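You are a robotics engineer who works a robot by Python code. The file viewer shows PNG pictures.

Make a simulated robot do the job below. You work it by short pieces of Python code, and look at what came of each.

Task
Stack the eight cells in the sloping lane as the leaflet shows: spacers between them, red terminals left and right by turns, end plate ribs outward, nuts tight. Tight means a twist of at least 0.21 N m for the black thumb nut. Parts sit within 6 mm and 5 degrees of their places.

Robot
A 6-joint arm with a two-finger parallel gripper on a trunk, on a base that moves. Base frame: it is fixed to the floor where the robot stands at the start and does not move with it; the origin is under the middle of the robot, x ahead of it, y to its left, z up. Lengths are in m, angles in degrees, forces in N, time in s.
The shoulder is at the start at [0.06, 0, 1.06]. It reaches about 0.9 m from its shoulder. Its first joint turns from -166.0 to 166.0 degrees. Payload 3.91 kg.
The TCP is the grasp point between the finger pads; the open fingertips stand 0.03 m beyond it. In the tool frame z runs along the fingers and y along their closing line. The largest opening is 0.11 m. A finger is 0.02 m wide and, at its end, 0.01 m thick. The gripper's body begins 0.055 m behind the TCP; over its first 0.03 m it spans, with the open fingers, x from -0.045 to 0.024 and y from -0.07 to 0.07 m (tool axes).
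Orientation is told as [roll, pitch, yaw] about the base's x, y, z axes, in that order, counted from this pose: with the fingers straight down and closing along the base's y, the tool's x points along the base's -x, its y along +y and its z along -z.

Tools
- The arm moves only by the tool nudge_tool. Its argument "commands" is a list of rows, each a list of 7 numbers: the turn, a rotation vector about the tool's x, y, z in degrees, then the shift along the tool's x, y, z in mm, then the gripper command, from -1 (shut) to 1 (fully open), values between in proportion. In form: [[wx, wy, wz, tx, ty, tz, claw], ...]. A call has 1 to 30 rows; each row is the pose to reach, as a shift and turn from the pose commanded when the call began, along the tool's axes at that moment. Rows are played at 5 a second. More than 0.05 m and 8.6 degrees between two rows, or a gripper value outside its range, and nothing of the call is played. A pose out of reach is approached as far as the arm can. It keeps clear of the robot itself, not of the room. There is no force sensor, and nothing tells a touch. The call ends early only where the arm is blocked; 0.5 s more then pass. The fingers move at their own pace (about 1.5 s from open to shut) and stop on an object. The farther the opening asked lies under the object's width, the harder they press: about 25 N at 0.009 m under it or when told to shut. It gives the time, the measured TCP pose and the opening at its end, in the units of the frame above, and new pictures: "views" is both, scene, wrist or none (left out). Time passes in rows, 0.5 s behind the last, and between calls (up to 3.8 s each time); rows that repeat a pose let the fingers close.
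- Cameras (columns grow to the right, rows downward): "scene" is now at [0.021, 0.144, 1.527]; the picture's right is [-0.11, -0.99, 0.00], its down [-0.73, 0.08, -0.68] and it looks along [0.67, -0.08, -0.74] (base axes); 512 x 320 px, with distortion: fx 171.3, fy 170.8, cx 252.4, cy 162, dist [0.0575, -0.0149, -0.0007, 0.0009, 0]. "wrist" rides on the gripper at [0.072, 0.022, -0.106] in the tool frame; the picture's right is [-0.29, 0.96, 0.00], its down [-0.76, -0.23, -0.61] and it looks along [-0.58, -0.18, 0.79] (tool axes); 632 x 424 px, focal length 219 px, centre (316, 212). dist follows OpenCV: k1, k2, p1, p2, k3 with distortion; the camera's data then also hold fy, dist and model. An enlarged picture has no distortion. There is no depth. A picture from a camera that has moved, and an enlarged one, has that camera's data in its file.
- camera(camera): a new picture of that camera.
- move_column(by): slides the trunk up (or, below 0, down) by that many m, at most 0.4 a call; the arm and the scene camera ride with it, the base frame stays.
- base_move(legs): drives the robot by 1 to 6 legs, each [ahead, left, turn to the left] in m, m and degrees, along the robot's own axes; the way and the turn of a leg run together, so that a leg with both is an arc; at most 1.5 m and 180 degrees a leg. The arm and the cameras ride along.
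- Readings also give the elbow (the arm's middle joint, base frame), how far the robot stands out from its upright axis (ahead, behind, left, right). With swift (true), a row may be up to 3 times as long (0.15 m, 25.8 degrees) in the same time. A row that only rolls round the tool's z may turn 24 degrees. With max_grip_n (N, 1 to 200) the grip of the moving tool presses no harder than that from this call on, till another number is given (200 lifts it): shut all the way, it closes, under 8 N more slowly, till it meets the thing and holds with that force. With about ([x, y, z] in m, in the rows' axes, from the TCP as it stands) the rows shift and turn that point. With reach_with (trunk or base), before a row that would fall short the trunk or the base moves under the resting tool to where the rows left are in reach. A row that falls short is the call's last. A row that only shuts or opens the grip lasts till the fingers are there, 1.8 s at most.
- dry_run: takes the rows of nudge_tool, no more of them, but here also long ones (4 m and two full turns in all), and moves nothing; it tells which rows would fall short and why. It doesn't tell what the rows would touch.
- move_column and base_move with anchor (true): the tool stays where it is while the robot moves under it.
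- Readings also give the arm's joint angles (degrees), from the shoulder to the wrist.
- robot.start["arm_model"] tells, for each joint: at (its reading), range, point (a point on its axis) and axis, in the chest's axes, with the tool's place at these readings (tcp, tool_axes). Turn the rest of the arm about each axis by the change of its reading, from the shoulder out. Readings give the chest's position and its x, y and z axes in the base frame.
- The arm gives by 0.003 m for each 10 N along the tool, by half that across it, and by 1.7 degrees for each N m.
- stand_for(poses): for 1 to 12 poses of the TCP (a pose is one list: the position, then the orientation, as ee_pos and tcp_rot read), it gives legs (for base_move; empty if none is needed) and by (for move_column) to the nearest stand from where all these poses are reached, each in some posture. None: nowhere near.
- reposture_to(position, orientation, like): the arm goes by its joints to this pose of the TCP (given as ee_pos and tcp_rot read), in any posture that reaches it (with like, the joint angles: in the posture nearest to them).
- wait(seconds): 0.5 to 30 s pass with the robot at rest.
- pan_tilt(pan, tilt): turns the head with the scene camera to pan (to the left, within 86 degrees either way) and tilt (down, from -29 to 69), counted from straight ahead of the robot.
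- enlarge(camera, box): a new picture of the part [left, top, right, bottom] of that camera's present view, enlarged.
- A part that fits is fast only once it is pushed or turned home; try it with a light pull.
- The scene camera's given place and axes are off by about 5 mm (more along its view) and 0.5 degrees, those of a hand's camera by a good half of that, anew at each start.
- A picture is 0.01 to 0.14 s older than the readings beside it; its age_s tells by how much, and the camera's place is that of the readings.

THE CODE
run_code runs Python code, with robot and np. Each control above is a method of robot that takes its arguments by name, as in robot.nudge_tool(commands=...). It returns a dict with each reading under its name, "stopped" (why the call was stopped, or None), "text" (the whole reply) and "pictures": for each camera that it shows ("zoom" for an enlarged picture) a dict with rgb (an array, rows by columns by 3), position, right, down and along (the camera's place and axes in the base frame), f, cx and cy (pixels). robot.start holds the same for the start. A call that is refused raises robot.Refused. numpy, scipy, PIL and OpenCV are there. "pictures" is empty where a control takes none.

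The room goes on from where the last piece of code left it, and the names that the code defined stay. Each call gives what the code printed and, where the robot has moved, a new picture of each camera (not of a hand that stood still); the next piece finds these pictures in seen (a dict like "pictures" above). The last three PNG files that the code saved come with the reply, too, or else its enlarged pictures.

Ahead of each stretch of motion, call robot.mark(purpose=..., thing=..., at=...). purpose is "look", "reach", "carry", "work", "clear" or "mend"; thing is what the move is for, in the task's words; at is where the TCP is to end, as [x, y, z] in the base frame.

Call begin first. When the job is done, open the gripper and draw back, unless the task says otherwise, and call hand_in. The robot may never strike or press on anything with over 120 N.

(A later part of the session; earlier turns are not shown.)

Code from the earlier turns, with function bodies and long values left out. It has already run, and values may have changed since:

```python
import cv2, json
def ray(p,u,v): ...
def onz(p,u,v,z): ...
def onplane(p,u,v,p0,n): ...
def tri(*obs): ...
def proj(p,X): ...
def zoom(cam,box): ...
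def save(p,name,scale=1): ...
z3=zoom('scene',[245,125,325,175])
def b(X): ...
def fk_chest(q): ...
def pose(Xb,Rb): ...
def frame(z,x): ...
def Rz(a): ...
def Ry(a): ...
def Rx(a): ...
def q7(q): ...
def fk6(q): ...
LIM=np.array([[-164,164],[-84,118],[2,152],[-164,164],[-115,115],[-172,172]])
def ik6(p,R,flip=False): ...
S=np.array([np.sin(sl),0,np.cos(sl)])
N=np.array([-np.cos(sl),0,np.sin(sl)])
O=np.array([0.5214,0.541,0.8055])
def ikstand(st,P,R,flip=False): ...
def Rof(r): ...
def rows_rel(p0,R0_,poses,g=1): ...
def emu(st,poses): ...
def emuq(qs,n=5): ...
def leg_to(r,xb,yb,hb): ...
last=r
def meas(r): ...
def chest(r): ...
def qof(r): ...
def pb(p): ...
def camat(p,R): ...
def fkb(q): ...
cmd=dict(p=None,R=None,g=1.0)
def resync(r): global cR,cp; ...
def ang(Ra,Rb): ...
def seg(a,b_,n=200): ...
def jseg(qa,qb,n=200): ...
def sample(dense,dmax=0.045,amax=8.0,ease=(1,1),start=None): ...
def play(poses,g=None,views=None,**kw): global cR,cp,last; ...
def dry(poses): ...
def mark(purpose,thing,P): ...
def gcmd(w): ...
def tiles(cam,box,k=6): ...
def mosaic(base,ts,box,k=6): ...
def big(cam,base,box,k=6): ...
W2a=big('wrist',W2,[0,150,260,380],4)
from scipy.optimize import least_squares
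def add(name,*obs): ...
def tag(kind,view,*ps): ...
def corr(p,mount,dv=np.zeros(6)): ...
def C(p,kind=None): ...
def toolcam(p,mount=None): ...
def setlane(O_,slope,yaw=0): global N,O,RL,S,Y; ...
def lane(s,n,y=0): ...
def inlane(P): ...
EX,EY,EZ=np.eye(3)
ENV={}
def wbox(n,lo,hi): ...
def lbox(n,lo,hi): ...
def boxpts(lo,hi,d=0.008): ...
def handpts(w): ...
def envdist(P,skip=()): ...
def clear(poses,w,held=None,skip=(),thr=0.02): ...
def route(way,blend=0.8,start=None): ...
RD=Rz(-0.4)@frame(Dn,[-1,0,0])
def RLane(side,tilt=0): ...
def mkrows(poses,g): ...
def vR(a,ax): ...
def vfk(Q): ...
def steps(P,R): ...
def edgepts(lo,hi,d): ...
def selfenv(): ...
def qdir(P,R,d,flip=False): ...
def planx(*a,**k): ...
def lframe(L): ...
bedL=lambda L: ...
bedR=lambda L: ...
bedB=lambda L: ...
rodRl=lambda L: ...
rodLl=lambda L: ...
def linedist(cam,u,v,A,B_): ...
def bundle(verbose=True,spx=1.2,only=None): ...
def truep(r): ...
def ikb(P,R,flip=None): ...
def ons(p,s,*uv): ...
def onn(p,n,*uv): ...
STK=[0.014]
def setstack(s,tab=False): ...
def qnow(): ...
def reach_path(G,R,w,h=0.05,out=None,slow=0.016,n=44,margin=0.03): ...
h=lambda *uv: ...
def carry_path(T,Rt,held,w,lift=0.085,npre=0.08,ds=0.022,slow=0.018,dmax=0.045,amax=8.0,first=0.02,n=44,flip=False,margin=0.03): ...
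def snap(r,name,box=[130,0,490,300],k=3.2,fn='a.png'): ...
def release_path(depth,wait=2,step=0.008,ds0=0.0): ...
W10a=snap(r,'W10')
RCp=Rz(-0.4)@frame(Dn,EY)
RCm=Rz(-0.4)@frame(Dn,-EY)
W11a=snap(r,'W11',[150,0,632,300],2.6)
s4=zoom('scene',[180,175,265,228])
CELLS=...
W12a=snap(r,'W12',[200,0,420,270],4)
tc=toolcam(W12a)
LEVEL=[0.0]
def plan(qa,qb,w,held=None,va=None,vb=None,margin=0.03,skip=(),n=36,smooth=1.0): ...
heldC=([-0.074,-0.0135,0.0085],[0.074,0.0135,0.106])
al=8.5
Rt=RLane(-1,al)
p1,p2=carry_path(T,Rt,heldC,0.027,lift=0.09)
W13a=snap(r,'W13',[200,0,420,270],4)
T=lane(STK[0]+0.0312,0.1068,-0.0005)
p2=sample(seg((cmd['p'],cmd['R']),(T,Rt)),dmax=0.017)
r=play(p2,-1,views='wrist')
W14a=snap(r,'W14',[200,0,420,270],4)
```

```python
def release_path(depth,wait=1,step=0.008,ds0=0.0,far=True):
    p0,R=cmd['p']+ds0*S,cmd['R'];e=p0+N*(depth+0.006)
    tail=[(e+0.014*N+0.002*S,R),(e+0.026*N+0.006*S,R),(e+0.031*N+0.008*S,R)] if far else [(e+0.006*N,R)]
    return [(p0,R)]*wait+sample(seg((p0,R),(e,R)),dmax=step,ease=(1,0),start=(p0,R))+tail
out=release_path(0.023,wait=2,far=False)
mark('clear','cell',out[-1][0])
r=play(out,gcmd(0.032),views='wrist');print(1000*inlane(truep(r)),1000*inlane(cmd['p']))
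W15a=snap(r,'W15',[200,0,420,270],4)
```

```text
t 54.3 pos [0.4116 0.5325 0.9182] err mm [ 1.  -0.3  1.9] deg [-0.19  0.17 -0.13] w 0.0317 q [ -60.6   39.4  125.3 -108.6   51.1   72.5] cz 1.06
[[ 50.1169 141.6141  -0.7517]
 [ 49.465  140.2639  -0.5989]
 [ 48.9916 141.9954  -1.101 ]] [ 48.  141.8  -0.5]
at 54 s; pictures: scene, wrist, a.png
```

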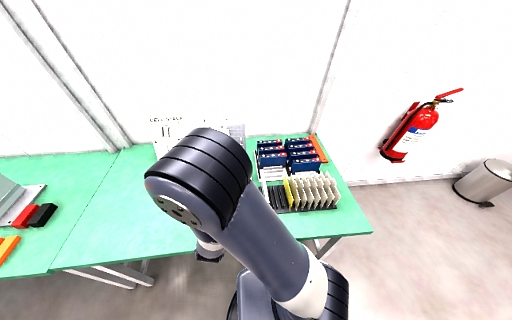

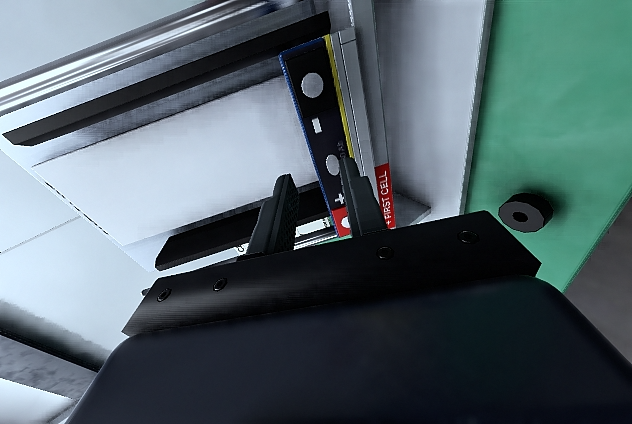

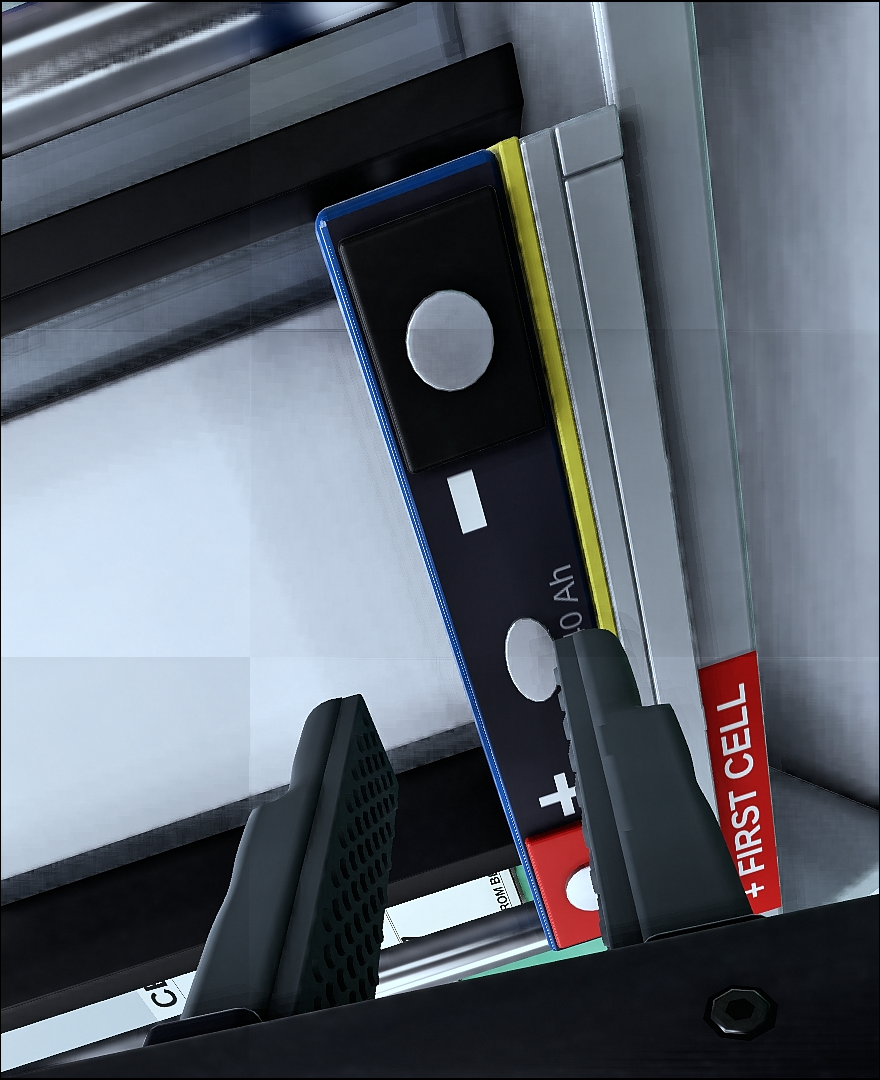

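```python
for n in (0.093,0.096,0.099):
    print(n,'cell',onn(W15a,n,(315,216),(552,951),(490,149),(533,660)).tolist(),'term',onn(W15a,n+0.0035,(450,340)).tolist(),'sheet',onn(W15a,n,(500,140),(519,137),(617,104)).tolist())
print(1000*inlane(C(W15a)['position']))
c=lambda p,u,v:(C(p),u,v)
print('sheet corner',1000*inlane(tri(c(W15a,500,140),c(W14a,550,113),c(W13a,569,123),c(W10a,568,138),c(s4,*h((703,378))[0]))[0]))
print('plate corner',1000*inlane(tri(c(W15a,617,104),c(W14a,697,65),c(W13a,659,93),c(W10a,648,111),c(s4,*h((705,413))[0]))[0]))
```

```text
0.093 cell [[43.3, 93.0, -74.5], [43.4, 93.0, 75.7], [17.1, 93.0, -74.7], [29.7, 93.0, 1.5]] term [[29.7, 96.5, -54.6]] sheet [[15.5, 93.0, -75.3], [12.8, 93.0, -74.9], [-1.5, 93.0, -74.5]]
0.096 cell [[43.4, 96.0, -74.5], [43.4, 96.0, 72.8], [17.6, 96.0, -74.7], [30.0, 96.0, 0.0]] term [[30.0, 99.5, -54.9]] sheet [[16.0, 96.0, -75.2], [13.4, 96.0, -74.8], [-0.6, 96.0, -74.5]]
0.099 cell [[43.4, 99.0, -74.4], [43.4, 99.0, 70.0], [18.2, 99.0, -74.6], [30.3, 99.0, -1.4]] term [[30.3, 102.5, -55.3]] sheet [[16.6, 99.0, -75.2], [14.0, 99.0, -74.8], [0.3, 99.0, -74.4]]
[ 44.9438 247.874  -72.0576]
sheet corner [ 16.4983  98.8392 -73.3695]
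plate corner [ -0.4597  96.1662 -72.8331]
at 54 s; pictures: none, as the robot has not moved
```

```python
setstack(0.0438);LEVEL[0]=0
SP={f'P{i+1}':np.array([0.5118,y,0.8955]) for i,y in enumerate([0.1928,0.1630,0.1328,0.1027,0.0727,0.0428,0.0132])}
def pick(G,R,w,thing,name,h=0.045,box=[200,0,420,270],go=True,views='both',skip=()):
    p1,p2=reach_path(G,R,w,h=h,out=N);cl=clear(p1+p2,w,thr=0.022,skip=skip);d=dry(p1+p2)
    print(len(p1),len(p2),cl,d)
    assert d.startswith('every') and all(v[0]>2.5 for v in cl.values())
    mark('reach',thing,G)
    P=p1+p2+[p2[-1]]*2;gs=[gcmd(w)]*(len(P)-1)+[-1]
    if len(P)>30:
        play(P[:len(p1)],gs[:len(p1)]);P,gs=P[len(p1):],gs[len(p1):]
    r=play(P,gs,views=views)
    if 'scene' in r['pictures']: tag('s','S'+name,r['pictures']['scene'])
    return snap(r,'W'+name,box,4)
def lanepic(name,box=[175,140,285,210],fn='b.png'):
    s=zoom('scene',box);tag('s','S'+name,s);save(s,fn,2);return s
Wp=pick(SP['P1'],RD,0.020,'spacer','16')
s16=lanepic('16',[180,172,265,225])
```

```text
15 4 {'fing:stack': (np.float64(16.8), 0), 'fing:P1tab': (np.float64(8.7), 17), 'fing:P2tab': (np.float64(8.7), 17), 'fing:Y2': (np.float64(9.0), 18), 'fing:P1': (np.float64(9.1), 18), 'fing:P2': (np.float64(9.1), 18)} every row is in reach
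t 59.5 pos [0.5145 0.1918 0.8956] err mm [ 2.7 -1.   0.1] deg [-0.2 -0.1 -0.1] w 0.002 q [ 15.1  38.8  96.8   0.3  44.3 -14.8] cz 1.06
at 60 s; pictures: scene, wrist, a.png, b.png
```

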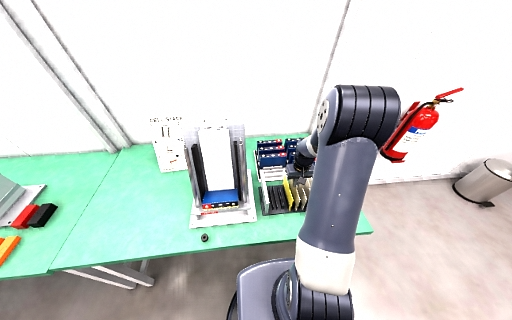

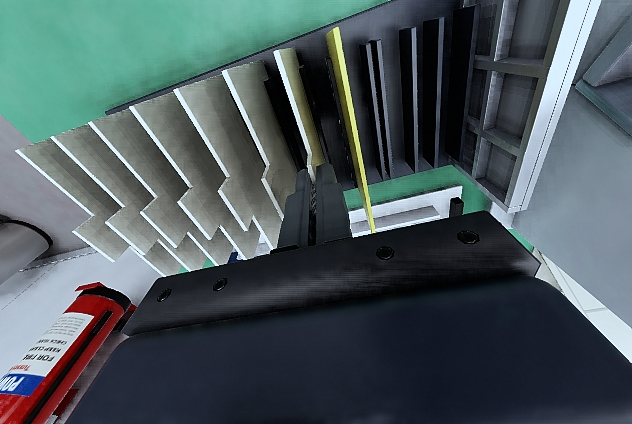

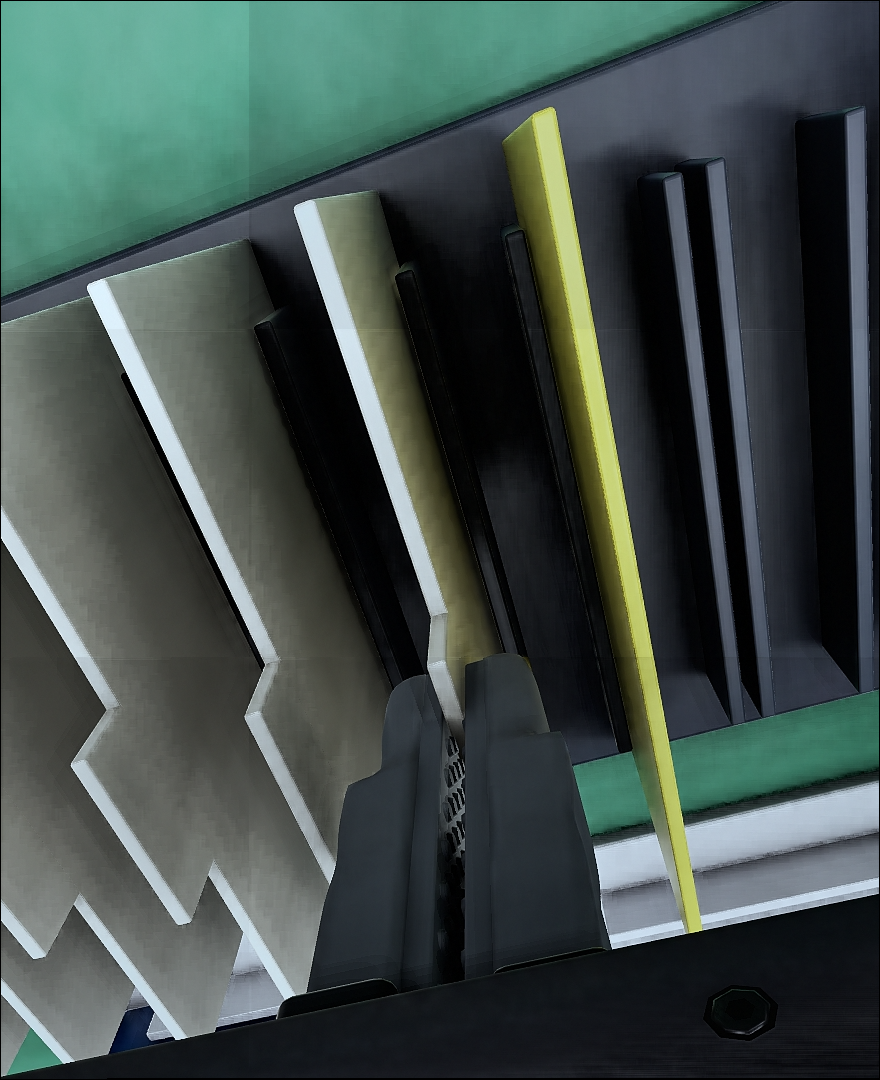

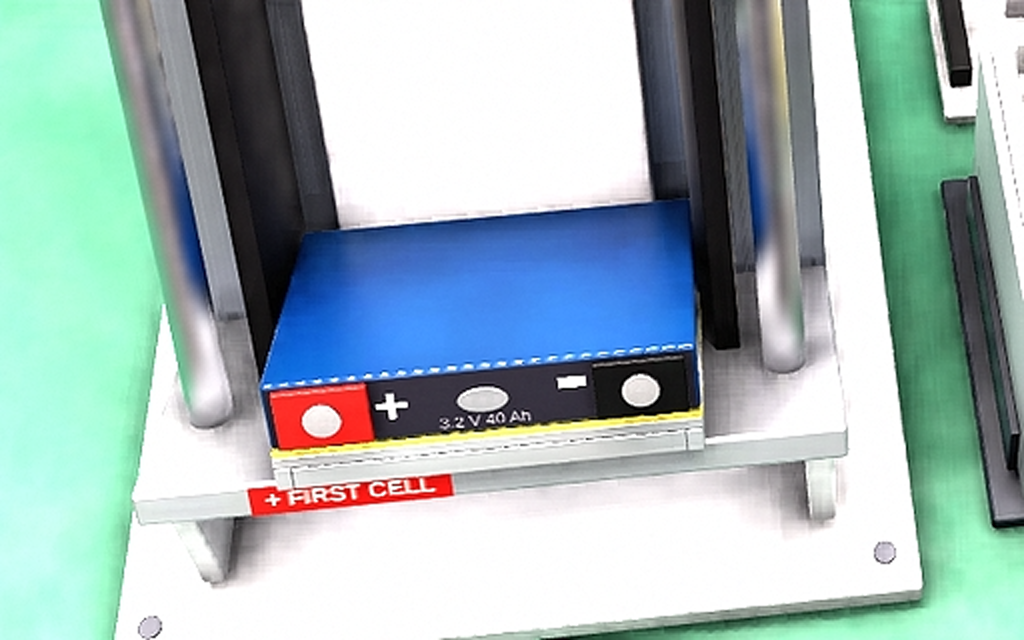

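```python
print(ons(s16,0.0438,*h((262,386),(697,347),(305,234),(690,200))).tolist(),ons(s16,0.0168,*h((271,457),(703,415))).tolist())
def inhand(W,*uv,y=0): 
    tc=toolcam(W);return np.array([1000*onplane(tc,u,v,[0,y,0],EY) for u,v in uv]).round(1).tolist()
print(inhand(Wp,(303,203),(438,615),(436,666)),inhand(Wp,(377,192),y=0.001),1000*onplane(toolcam(Wp),303,203,[0,0,0.033],EZ),1000*onplane(toolcam(Wp),436,666,[0,0,0.015],EZ))
print(truep(last))
```

```text
[[43.8, 96.3, 73.3], [43.8, 98.2, -73.4], [43.8, 3.0, 72.8], [43.8, 4.1, -72.9]] [[16.8, 99.6, 74.0], [16.8, 100.2, -73.3]]
[[74.5, 0.0, 31.8], [18.8, 0.0, 30.7], [18.3, 0.0, 13.2]] [[74.2, 1.0, 134.0]] [74.5448 -0.182  33.    ] [17.5099 -0.3129 15.    ]
[[0.5145 0.1918 0.8956]
 [0.5136 0.1921 0.8962]
 [0.5121 0.1925 0.8958]]
at 60 s; pictures: none, as the robot has not moved
```

```python
heldP=([-0.074,-0.001,0.032],[0.074,0.001,0.1285])
def place_spacer(key,name,dy=0.0,far=0.1285):
    ENV.pop(key,None);ENV.pop(key+'tab',None);LEVEL[0]=0
    Rt=RLane(-1,2.0);T=lane(STK[0]+0.0068,far+0.0008,dy)
    p1,p2=carry_path(T,Rt,heldP,0.002,lift=0.085,npre=0.075,ds=0.018)
    cl=clear(p1+p2,0.002,heldP,thr=0.02);d=dry(p1+p2);print(len(p1),len(p2),cl,d)
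    assert d.startswith('every') and all(v[0]>0 for v in cl.values()) and all(v[1]>=len(p1)-1 or v[1]<3 for v in cl.values())
    mark('carry','spacer',T)
    if len(p1+p2)>30: play(p1,-1);p1=[]
    r=play(p1+p2,-1);print(1000*inlane(truep(r)),1000*inlane(T))
    out=[(T,Rt)]*2+[(T+0.005*N,Rt),(T+0.014*N,Rt),(T+0.024*N+0.001*S,Rt),(T+0.030*N+0.002*S,Rt)]
    mark('clear','spacer',out[-1][0])
    r=play(out,gcmd(0.0135),views='wrist')
    setstack(STK[0]+0.002);lbox('tabs',[0.04,0,-0.019],[STK[0],0.115,0.019])
    return snap(r,'W'+name,[200,0,420,270],4)
Wp=place_spacer('P1','17',0.0005)
```

```text
21 5 {'fing:Y2': (np.float64(18.3), 0), 'fing:P2': (np.float64(18.4), 0), 'fing:P2tab': (np.float64(17.7), 0), 'held:bench': (np.float64(4.3), 0), 'held:stack': (np.float64(1.3), 25), 'held:guideL': (np.float64(0.7), 25), 'held:guideR': (np.float64(1.7), 24), 'fing:stack': (np.float64(-1.3), 25), 'held:bed': (np.float64(0.8), 25), 'held:back': (np.float64(15.8), 25)} every row is in reach
Traceback (most recent call last):
  File "code58", line 17, in <module>
    Wp=place_spacer('P1','17',0.0005)
  File "code58", line 8, in place_spacer
    assert d.startswith('every') and all(v[0]>0 for v in cl.values()) and all(v[1]>=len(p1)-1 or v[1]<3 for v in cl.values())
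           ^^^^^^^^^^^^^^^^^^^^^^^^^^^^^^^^^^^^^^^^^^^^^^^^^^^^^^^^^^^^^^^^^^^^^^^^^^^^^^^^^^^^^^^^^^^^^^^^^^^^^^^^^^^^^^^^^^
AssertionError
at 60 s; pictures: scene, wrist
```

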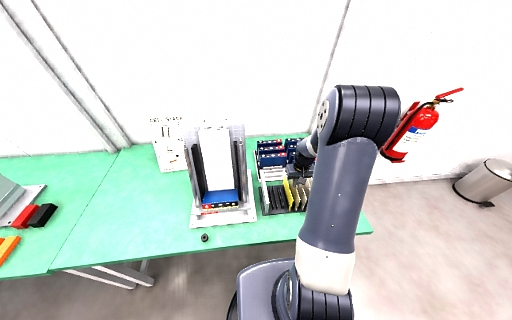

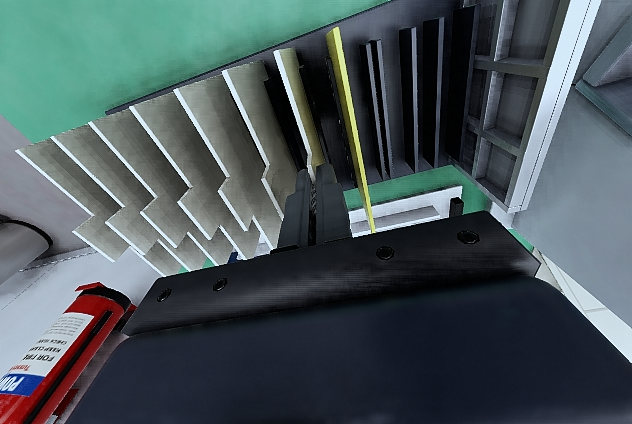

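```python
def setstack(s):
    STK[0]=s;lbox('stack',[0,0,-0.074],[s,0.096,0.074]);lbox('termL',[0.017,0,0.037],[s-0.001,0.101,0.072]);lbox('termR',[0.017,0,-0.072],[s-0.001,0.101,-0.037])
setstack(0.0438)
Wp=place_spacer('P1','17',0.0005)
```

```text
20 5 {'fing:Y2': (np.float64(18.3), 0), 'fing:P2': (np.float64(18.4), 0), 'fing:P2tab': (np.float64(17.7), 0), 'held:bench': (np.float64(4.3), 0), 'held:stack': (np.float64(1.3), 24), 'held:termL': (np.float64(2.3), 24), 'held:termR': (np.float64(2.3), 24), 'held:guideL': (np.float64(0.7), 24), 'held:guideR': (np.float64(1.7), 23), 'held:bed': (np.float64(0.8), 24), 'fing:stack': (np.float64(3.5), 24), 'held:back': (np.float64(15.8), 24)} every row is in reach
t 64.9 pos [0.4223 0.5345 0.9134] err mm [-0.8  0.8 -0.2] deg [-0.18  0.06  0.03] w 0.002 q [ -60.7   44.5  124.5 -113.4   58.8   78.7] cz 1.059
[[ 50.0934 129.9183   1.3333]
 [ 49.5456 130.6251   2.1594]] [ 50.6 129.3   0.5]
t 67.4 pos [0.3973 0.5328 0.927 ] err mm [ 0.8 -1.  -0.7] deg [-0.19  0.11 -0.06] w 0.0141 q [ -65.6   41.2  127.  -108.    59.4   77.5] cz 1.059
at 67 s; pictures: scene, wrist, a.png
```

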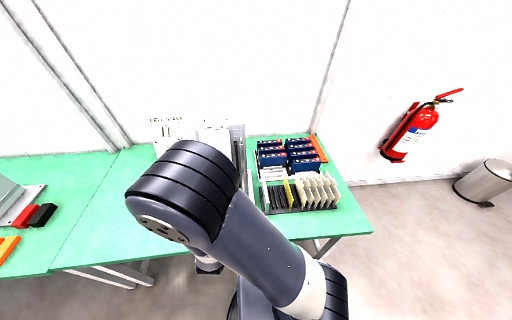

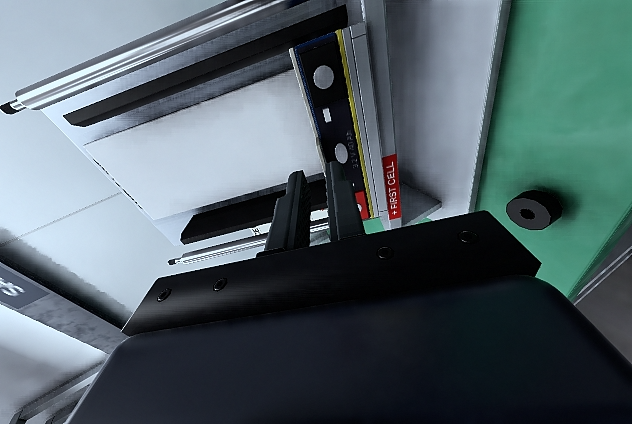

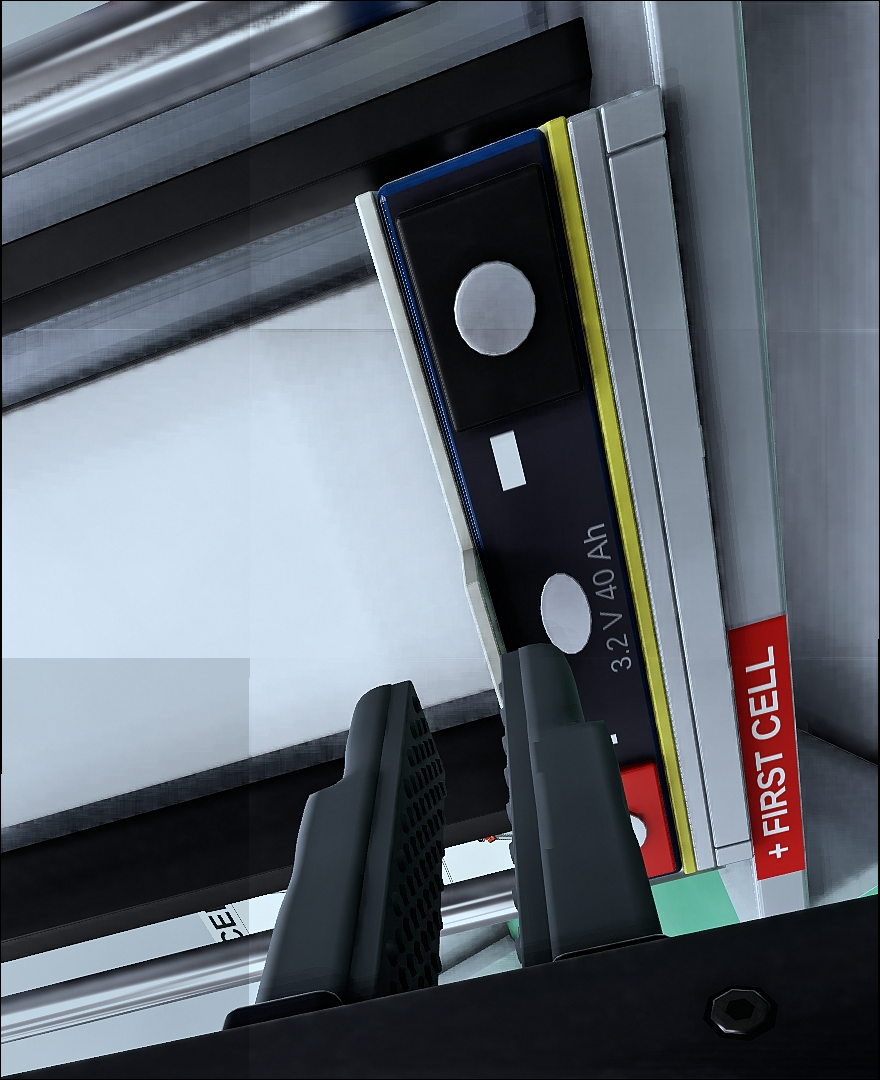

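```python
def disc(W,u0,v0,rad=95):
    im=W['rgb'].astype(int);m=(im.min(2)>75).astype(np.uint8)
    mm=np.zeros_like(m);cv2.circle(mm,(int(u0),int(v0)),rad,1,-1);m&=mm
    m=cv2.morphologyEx(m,cv2.MORPH_OPEN,np.ones((5,5),np.uint8))
    cs,_=cv2.findContours(m,cv2.RETR_EXTERNAL,cv2.CHAIN_APPROX_NONE);c=max(cs,key=cv2.contourArea);e=cv2.fitEllipse(c);return e
def cell_inhand(W):
    e=disc(W,341,429);tc=toolcam(W);X=onplane(tc,*e[0],[0,0,0.0045],EZ);print('disc',np.round(e[0],1),np.round(e[1],1),'tool',(X*1000).round(1));return X[0]-0.054
print(cell_inhand(W12a))
LEVEL[0]=0
Wc=pick(np.array([*CELLS['R1'],0.8725]),RCm,0.042,'cell','18',h=0.05)
dx=cell_inhand(Wc);print(dx)
s18=lanepic('18',[180,168,265,221])
```

```text
disc [339.9 428.6] [109.1 121.1] tool [53.4 -0.1  4.5]
-0.0005580656696221251
16 4 {'fing:tabs': (np.float64(21.4), 0), 'fing:R1': (np.float64(6.9), 17), 'fing:R2': (np.float64(9.1), 19)} every row is in reach
t 73.0 pos [0.6614 0.0849 0.8718] err mm [-0.1 -1.3 -0.7] deg [ 0.  -0.1  0. ] w 0.0267 q [  21.3   62.    55.     0.    63.  -110.7] cz 1.06
disc [336.6 420.9] [110.4 123.8] tool [54.3 -0.1  4.5]
0.0003024298729703348
at 73 s; pictures: scene, wrist, a.png, b.png
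```

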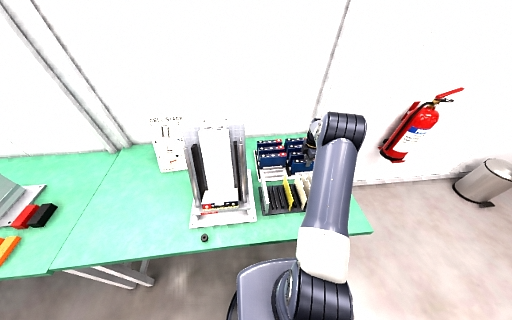

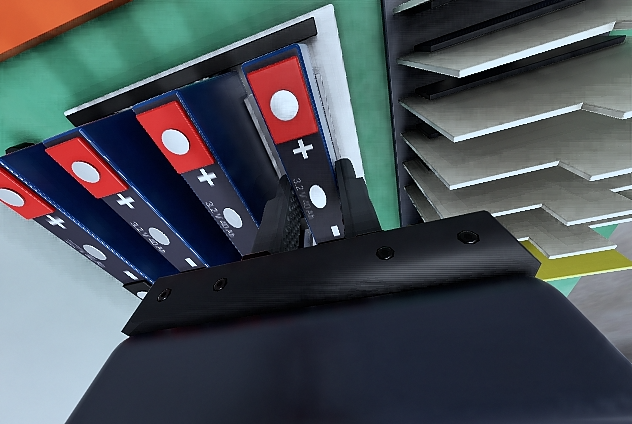

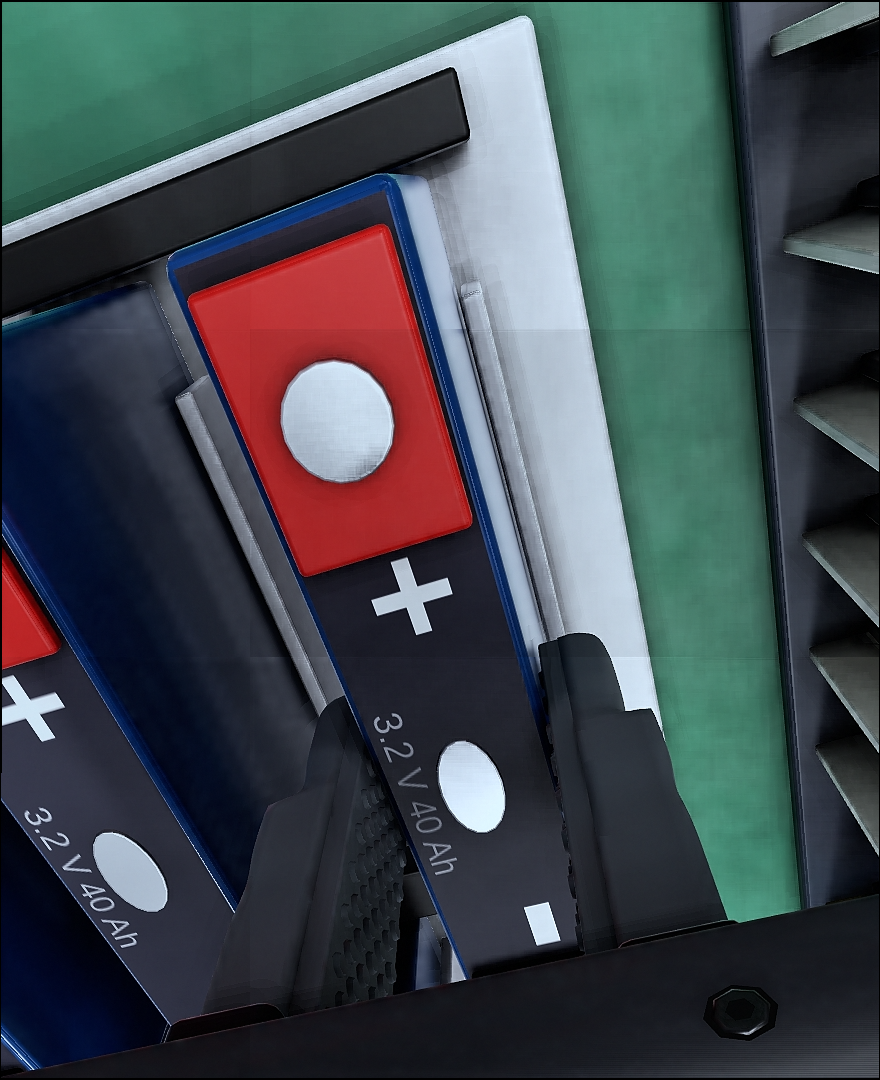

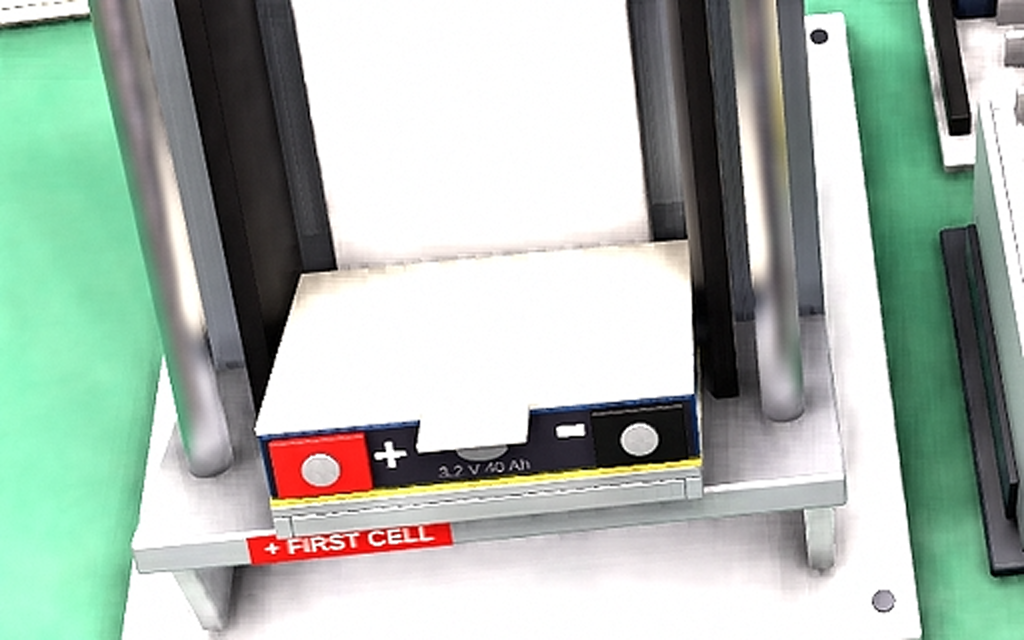

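```python
heldC=([-0.074,-0.0135,0.008],[0.074,0.0135,0.104])
def place_cell(key,name,dx):
    ENV.pop(key,None);LEVEL[0]=6
    Rt=RLane(-1,9.3);T=lane(STK[0]+0.0324,0.1058,dx)
    p1,p2=carry_path(T,Rt,heldC,0.027,lift=0.09,npre=0.08,ds=0.02,slow=0.017);LEVEL[0]=0
    cl=clear(p1+p2,0.027,heldC,thr=0.02);d=dry(p1+p2);print(len(p1),len(p2),cl,d,'tilt',round(max(abs(R[2,0]) for p,R in p1),2))
    assert d.startswith('every') and all(v[0]>-0.5 for v in cl.values()) and all(v[1]>=len(p1)-1 or v[1]<3 or v[0]>15 for v in cl.values())
    mark('carry','cell',T)
    if len(p1+p2)>30: play(p1,-1);p1=[]
    r=play(p1+p2,-1,views='wrist');tp=1000*inlane(truep(r));print(tp,1000*inlane(T))
    snap(r,'W'+name+'x',[200,0,420,270],4,'c.png')
    if np.abs(tp.mean(0)-1000*inlane(T)).max()>3.5 or r['width']<0.025: raise RuntimeError('check')
    out=release_path(0.023,wait=2,far=False)
    out=out[:-1]+[(out[-2][0]+0.010*N+0.002*S,Rt),(out[-2][0]+0.017*N+0.004*S,Rt)]
    mark('clear','cell',out[-1][0])
    r=play(out,gcmd(0.032),views='wrist')
    setstack(STK[0]+0.027)
    return snap(r,'W'+name,[200,0,420,270],4)
STK[0]=0.0459
Wc=place_cell('R1','19',dx)
```

```text
18 6 {'fing:R2': (np.float64(16.9), 0), 'held:bench': (np.float64(5.8), 0), 'held:stack': (np.float64(2.4), 23), 'held:tabs': (np.float64(2.4), 23), 'held:termL': (np.float64(3.4), 23), 'held:termR': (np.float64(3.4), 23), 'held:guideL': (np.float64(0.9), 21), 'held:guideR': (np.float64(1.5), 22), 'fing:tabs': (np.float64(4.1), 23), 'fing:stack': (np.float64(4.5), 23), 'held:bed': (np.float64(1.0), 23), 'held:back': (np.float64(16.0), 23)} every row is in reach tilt 0.13
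t 78.3 pos [0.4549 0.535  0.93  ] err mm [-1.   1.7  0.7] deg [-0.68  0.06  0.04] w 0.0267 q [ -52.8   37.1  120.8 -110.4   45.1   64.8] cz 1.06
[[ 78.5412 106.9967   2.0107]
 [ 79.3819 106.93     1.6565]
 [ 80.0494 106.2644   1.7833]] [ 78.3    105.8      0.3024]
t 81.2 pos [0.416  0.5334 0.9529] err mm [ 0.5 -0.1  1.2] deg [-0.09  0.17 -0.13] w 0.0319 q [ -59.5   31.6  125.  -102.6   47.8   62. ] cz 1.06
at 81 s; pictures: scene, wrist, c.png, a.png
```

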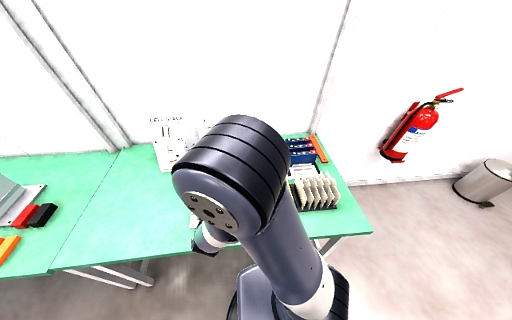

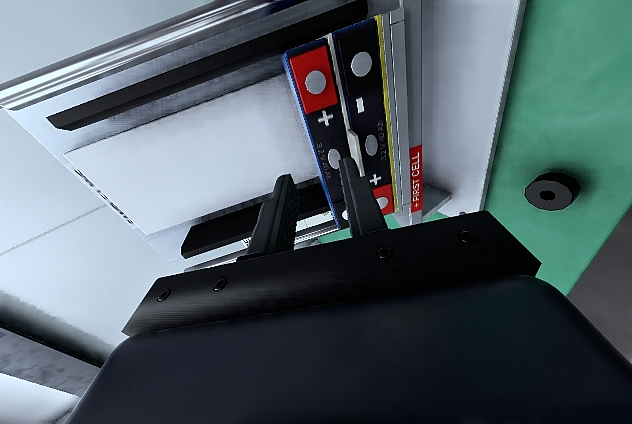

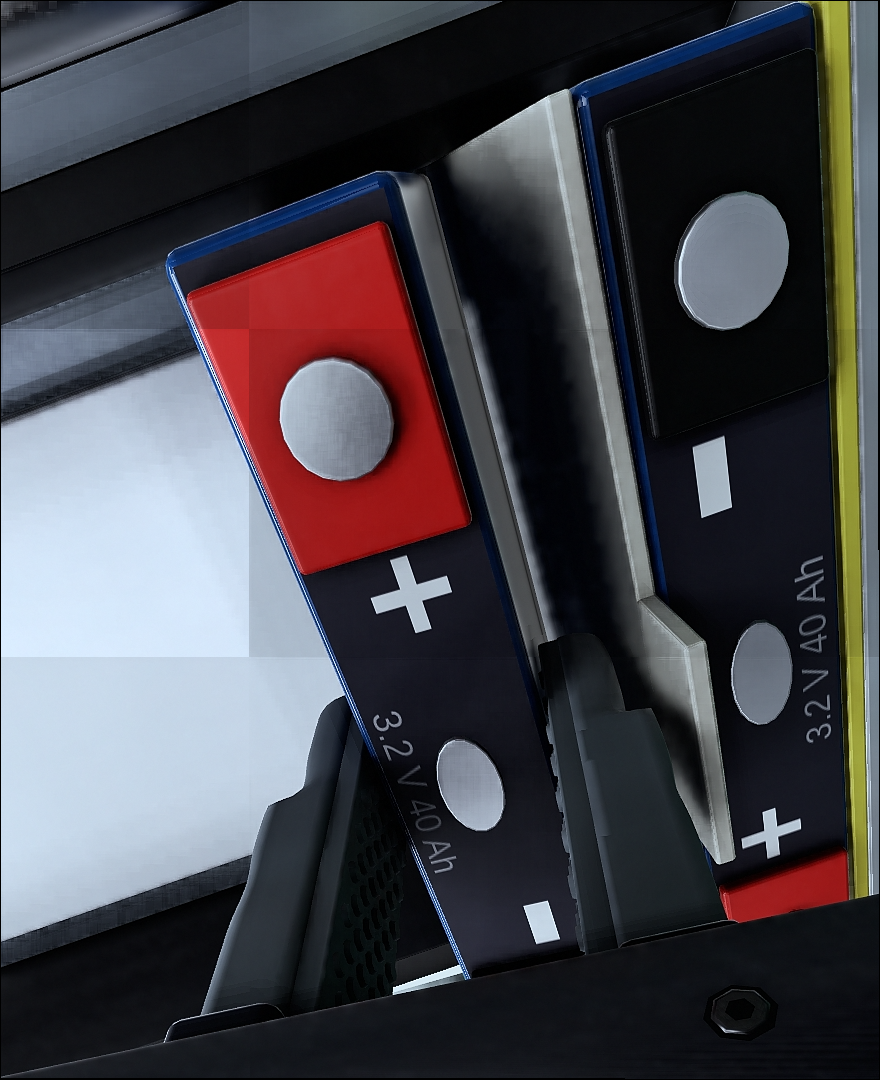

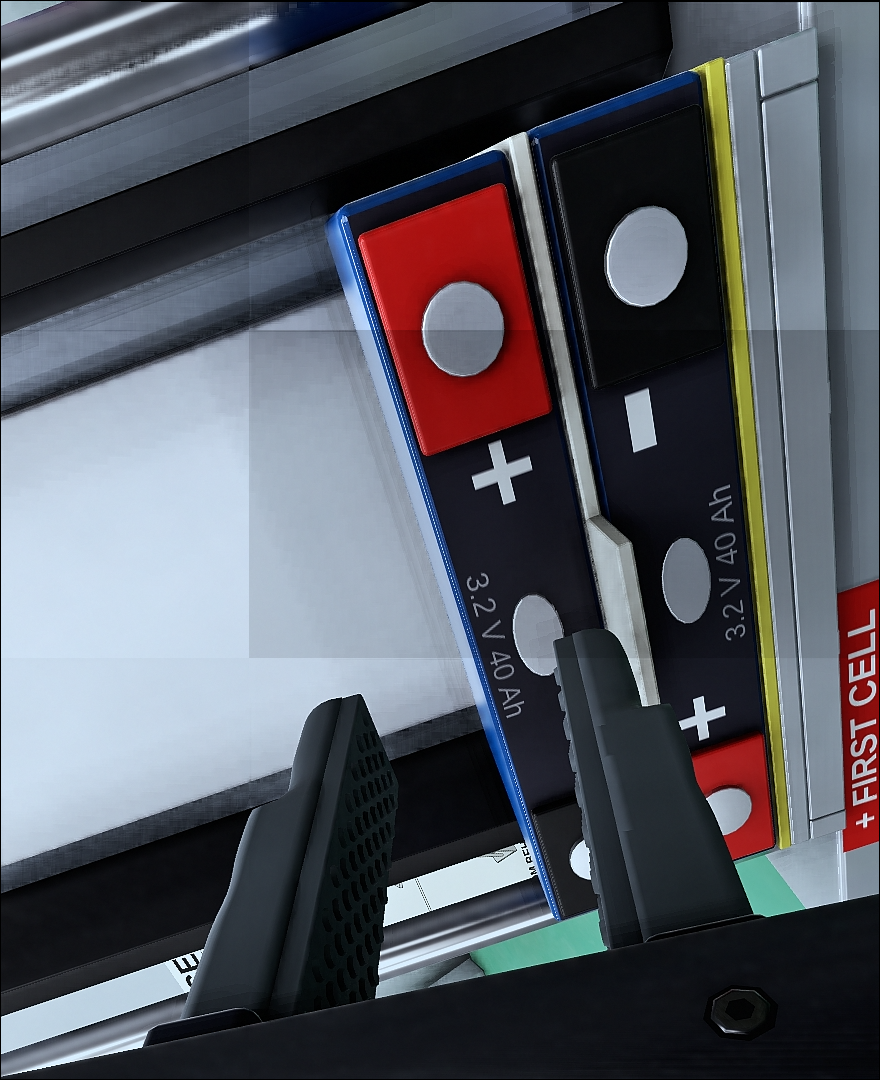

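```python
print(onn(Wc,0.096,(341,211),(560,917),(531,133),(525,132),(509,138),(697,70),(724,58),(816,28),(538,634),(686,580)).tolist(),STK)
Wp=pick(SP['P2']+[-0.0005,0.0005,0],RD,0.020,'spacer','20')
def spacer_inhand(W):
    # top corner of the spacer's near end: highest white pixel near its expected place
    im=W['rgb'].astype(int);m=(im.min(2)>150)[150:260,270:325];ys,xs=np.nonzero(m);i=ys<=ys.min()+3;u,v=xs[i].mean()+270-4,ys[i].mean()+150+2
    X=onplane(toolcam(W),u,v,[0,0,0.032],EZ);print('corner',round(u,1),round(v,1),(X*1000).round(1));return X[0]-0.074
dx=spacer_inhand(Wp);print(dx)
s20=lanepic('20',[180,165,265,218])
```

```text
[[73.5, 96.0, -71.5], [73.2, 96.0, 73.9], [43.8, 96.0, -72.3], [44.6, 96.0, -72.6], [47.0, 96.0, -72.6], [18.5, 96.0, -72.4], [14.4, 96.0, -72.6], [0.6, 96.0, -72.1], [61.1, 96.0, 2.1], [30.7, 96.0, 1.6]] [0.0729]
15 4 {'fing:tabs': (np.float64(19.1), 0), 'fing:P2tab': (np.float64(8.4), 17), 'fing:P3tab': (np.float64(9.4), 17), 'fing:P2': (np.float64(8.8), 18), 'fing:P3': (np.float64(9.8), 18)} every row is in reach
t 86.6 pos [0.5114 0.1627 0.8963] err mm [ 0.1 -0.8  0.8] deg [ 0.1 -0.  -0.1] w 0.0019 q [ 18.8  39.7  95.1   0.   45.2 -18.5] cz 1.06
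corner 312.8 205.0 [74.   1.1 32. ]
-1.7269858590560072e-05
at 87 s; pictures: scene, wrist, a.png, b.png
```

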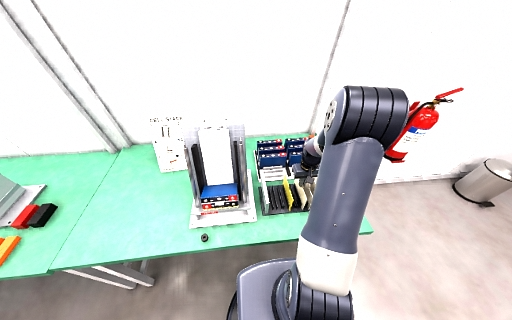

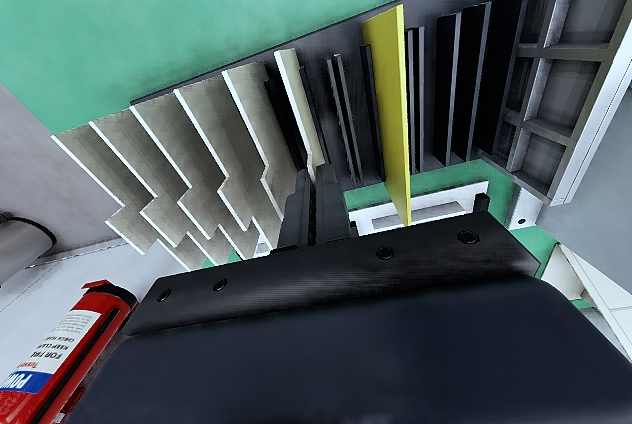

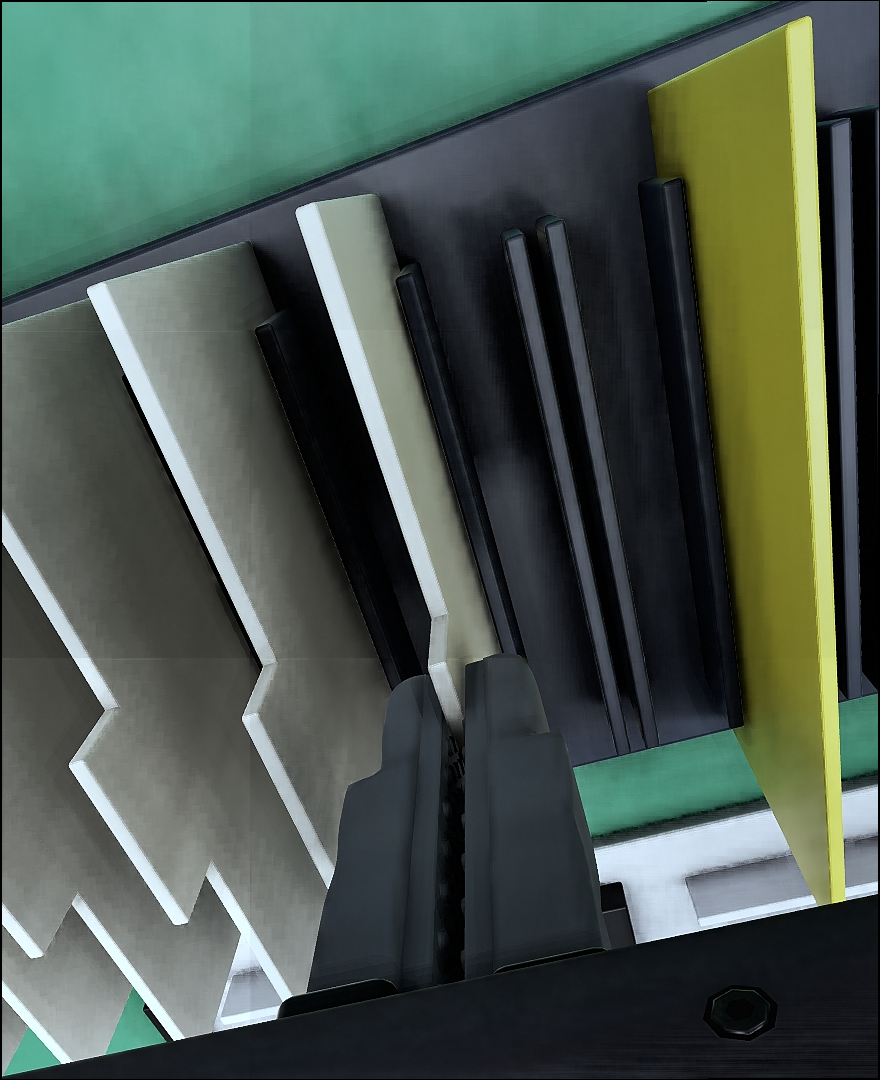

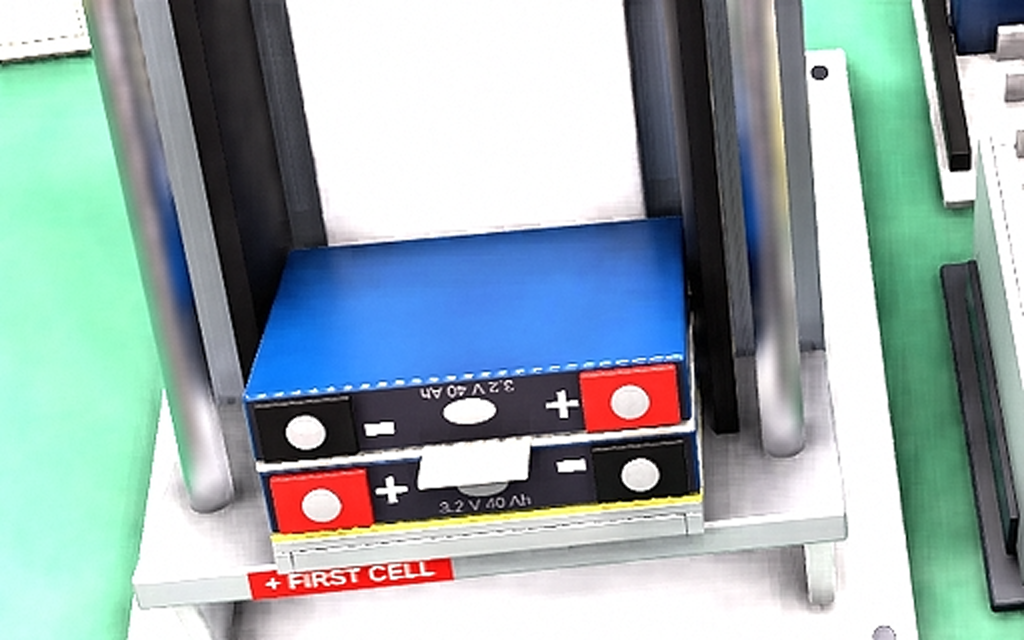

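```python
setstack(0.0733)
Wp=place_spacer('P2','21',dx)
```

```text
20 5 {'fing:P3': (np.float64(19.1), 0), 'fing:P3tab': (np.float64(18.4), 0), 'held:bench': (np.float64(4.3), 0), 'held:stack': (np.float64(1.3), 24), 'held:termL': (np.float64(2.3), 24), 'held:termR': (np.float64(2.3), 24), 'held:guideL': (np.float64(1.2), 22), 'held:guideR': (np.float64(1.2), 23), 'held:bed': (np.float64(0.8), 24), 'fing:stack': (np.float64(3.5), 24), 'held:back': (np.float64(15.8), 24)} every row is in reach
t 92.1 pos [0.4342 0.5342 0.9402] err mm [-0.9  1.1 -0.3] deg [-0.29 -0.07  0.08] w 0.0019 q [ -58.4   38.7  124.2 -112.3   55.8   72.5] cz 1.06
[[ 79.4094 130.0224   1.1013]
 [ 81.3692 129.3582   1.6023]] [ 80.1    129.3     -0.0173]
t 94.0 pos [0.4082 0.535  0.9554] err mm [-0.4  1.8  0.8] deg [-0.18 -0.03 -0.01] w 0.0138 q [ -63.4   35.3  126.7 -106.5   57.    70.6] cz 1.06
at 94 s; pictures: scene, wrist, a.png
```

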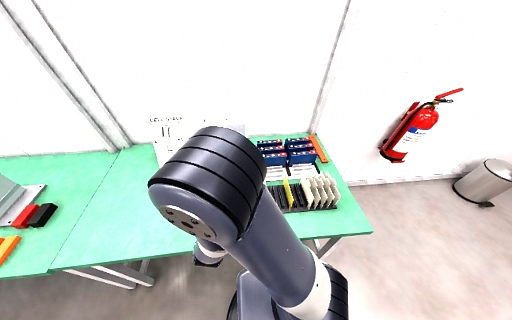

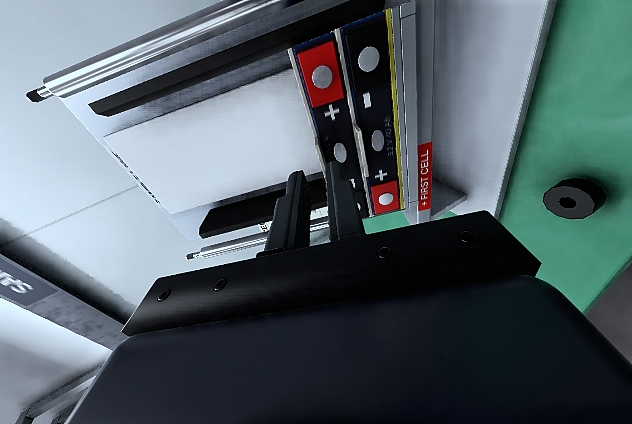

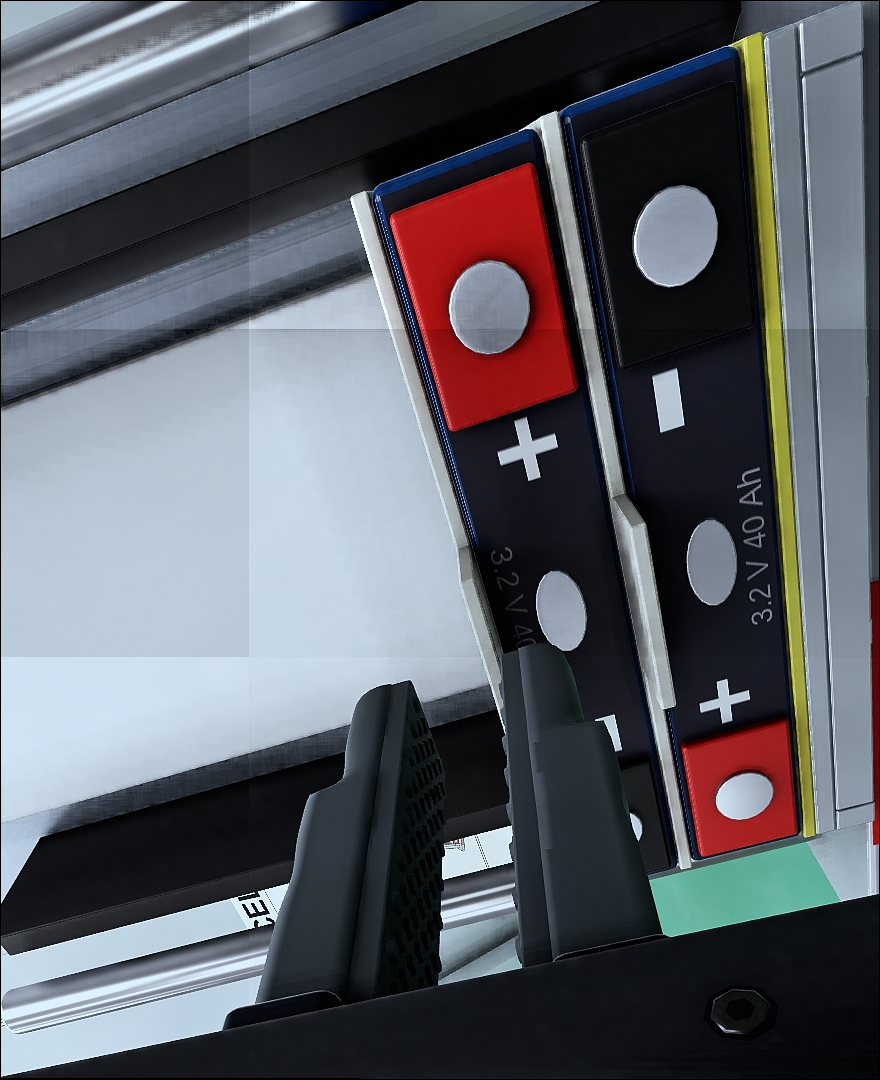

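```python
print(onn(Wp,0.096,(352,196),(369,191),(539,118),(556,111),(749,37),(764,33),(862,1),(561,610),(712,562)).tolist(),onn(Wp,0.0995,(489,307),(676,236),(744,796)).tolist(),STK)
Wc=pick(np.array([*CELLS['L2'],0.8725])+[0,0.0005,0],RCp,0.042,'cell','22',h=0.05)
dx=cell_inhand(Wc);print(dx)
s22=lanepic('22',[180,165,265,218])
```

```text
[[76.0, 96.0, -72.7], [73.3, 96.0, -72.6], [46.0, 96.0, -73.5], [43.4, 96.0, -73.6], [14.9, 96.0, -73.7], [12.7, 96.0, -73.5], [-1.0, 96.0, -73.0], [59.7, 96.0, 1.8], [29.2, 96.0, 1.2]] [[59.8, 99.5, -52.9], [29.2, 99.5, -53.6], [29.3, 99.5, 56.4]] [0.0753]
25 4 {'fing:tabs': (np.float64(18.2), 0), 'arm:shoulder': (np.float64(21.6), 4), 'fing:L2': (np.float64(6.8), 26), 'fing:L3': (np.float64(8.0), 28)} every row is in reach
t 99.6 pos [0.721  0.2549 0.9217] err mm [ 0.4 -0.6 -0.8] deg [ 0.3 -0.3  0.1] w 0.0419 q [ 4.2 61.3 46.8 -0.2 72.1 86.4] cz 1.06
t 101.3 pos [0.7212 0.255  0.8712] err mm [ 0.6 -0.5 -1.3] deg [ 0.1 -0.2  0. ] w 0.0266 q [ 4.2 65.4 48.1 -0.2 66.6 86.4] cz 1.06
disc [339.4 431.8] [110.1 121.9] tool [53.1 -0.2  4.5]
-0.0008503326788548496
at 101 s; pictures: scene, wrist, a.png, b.png
```

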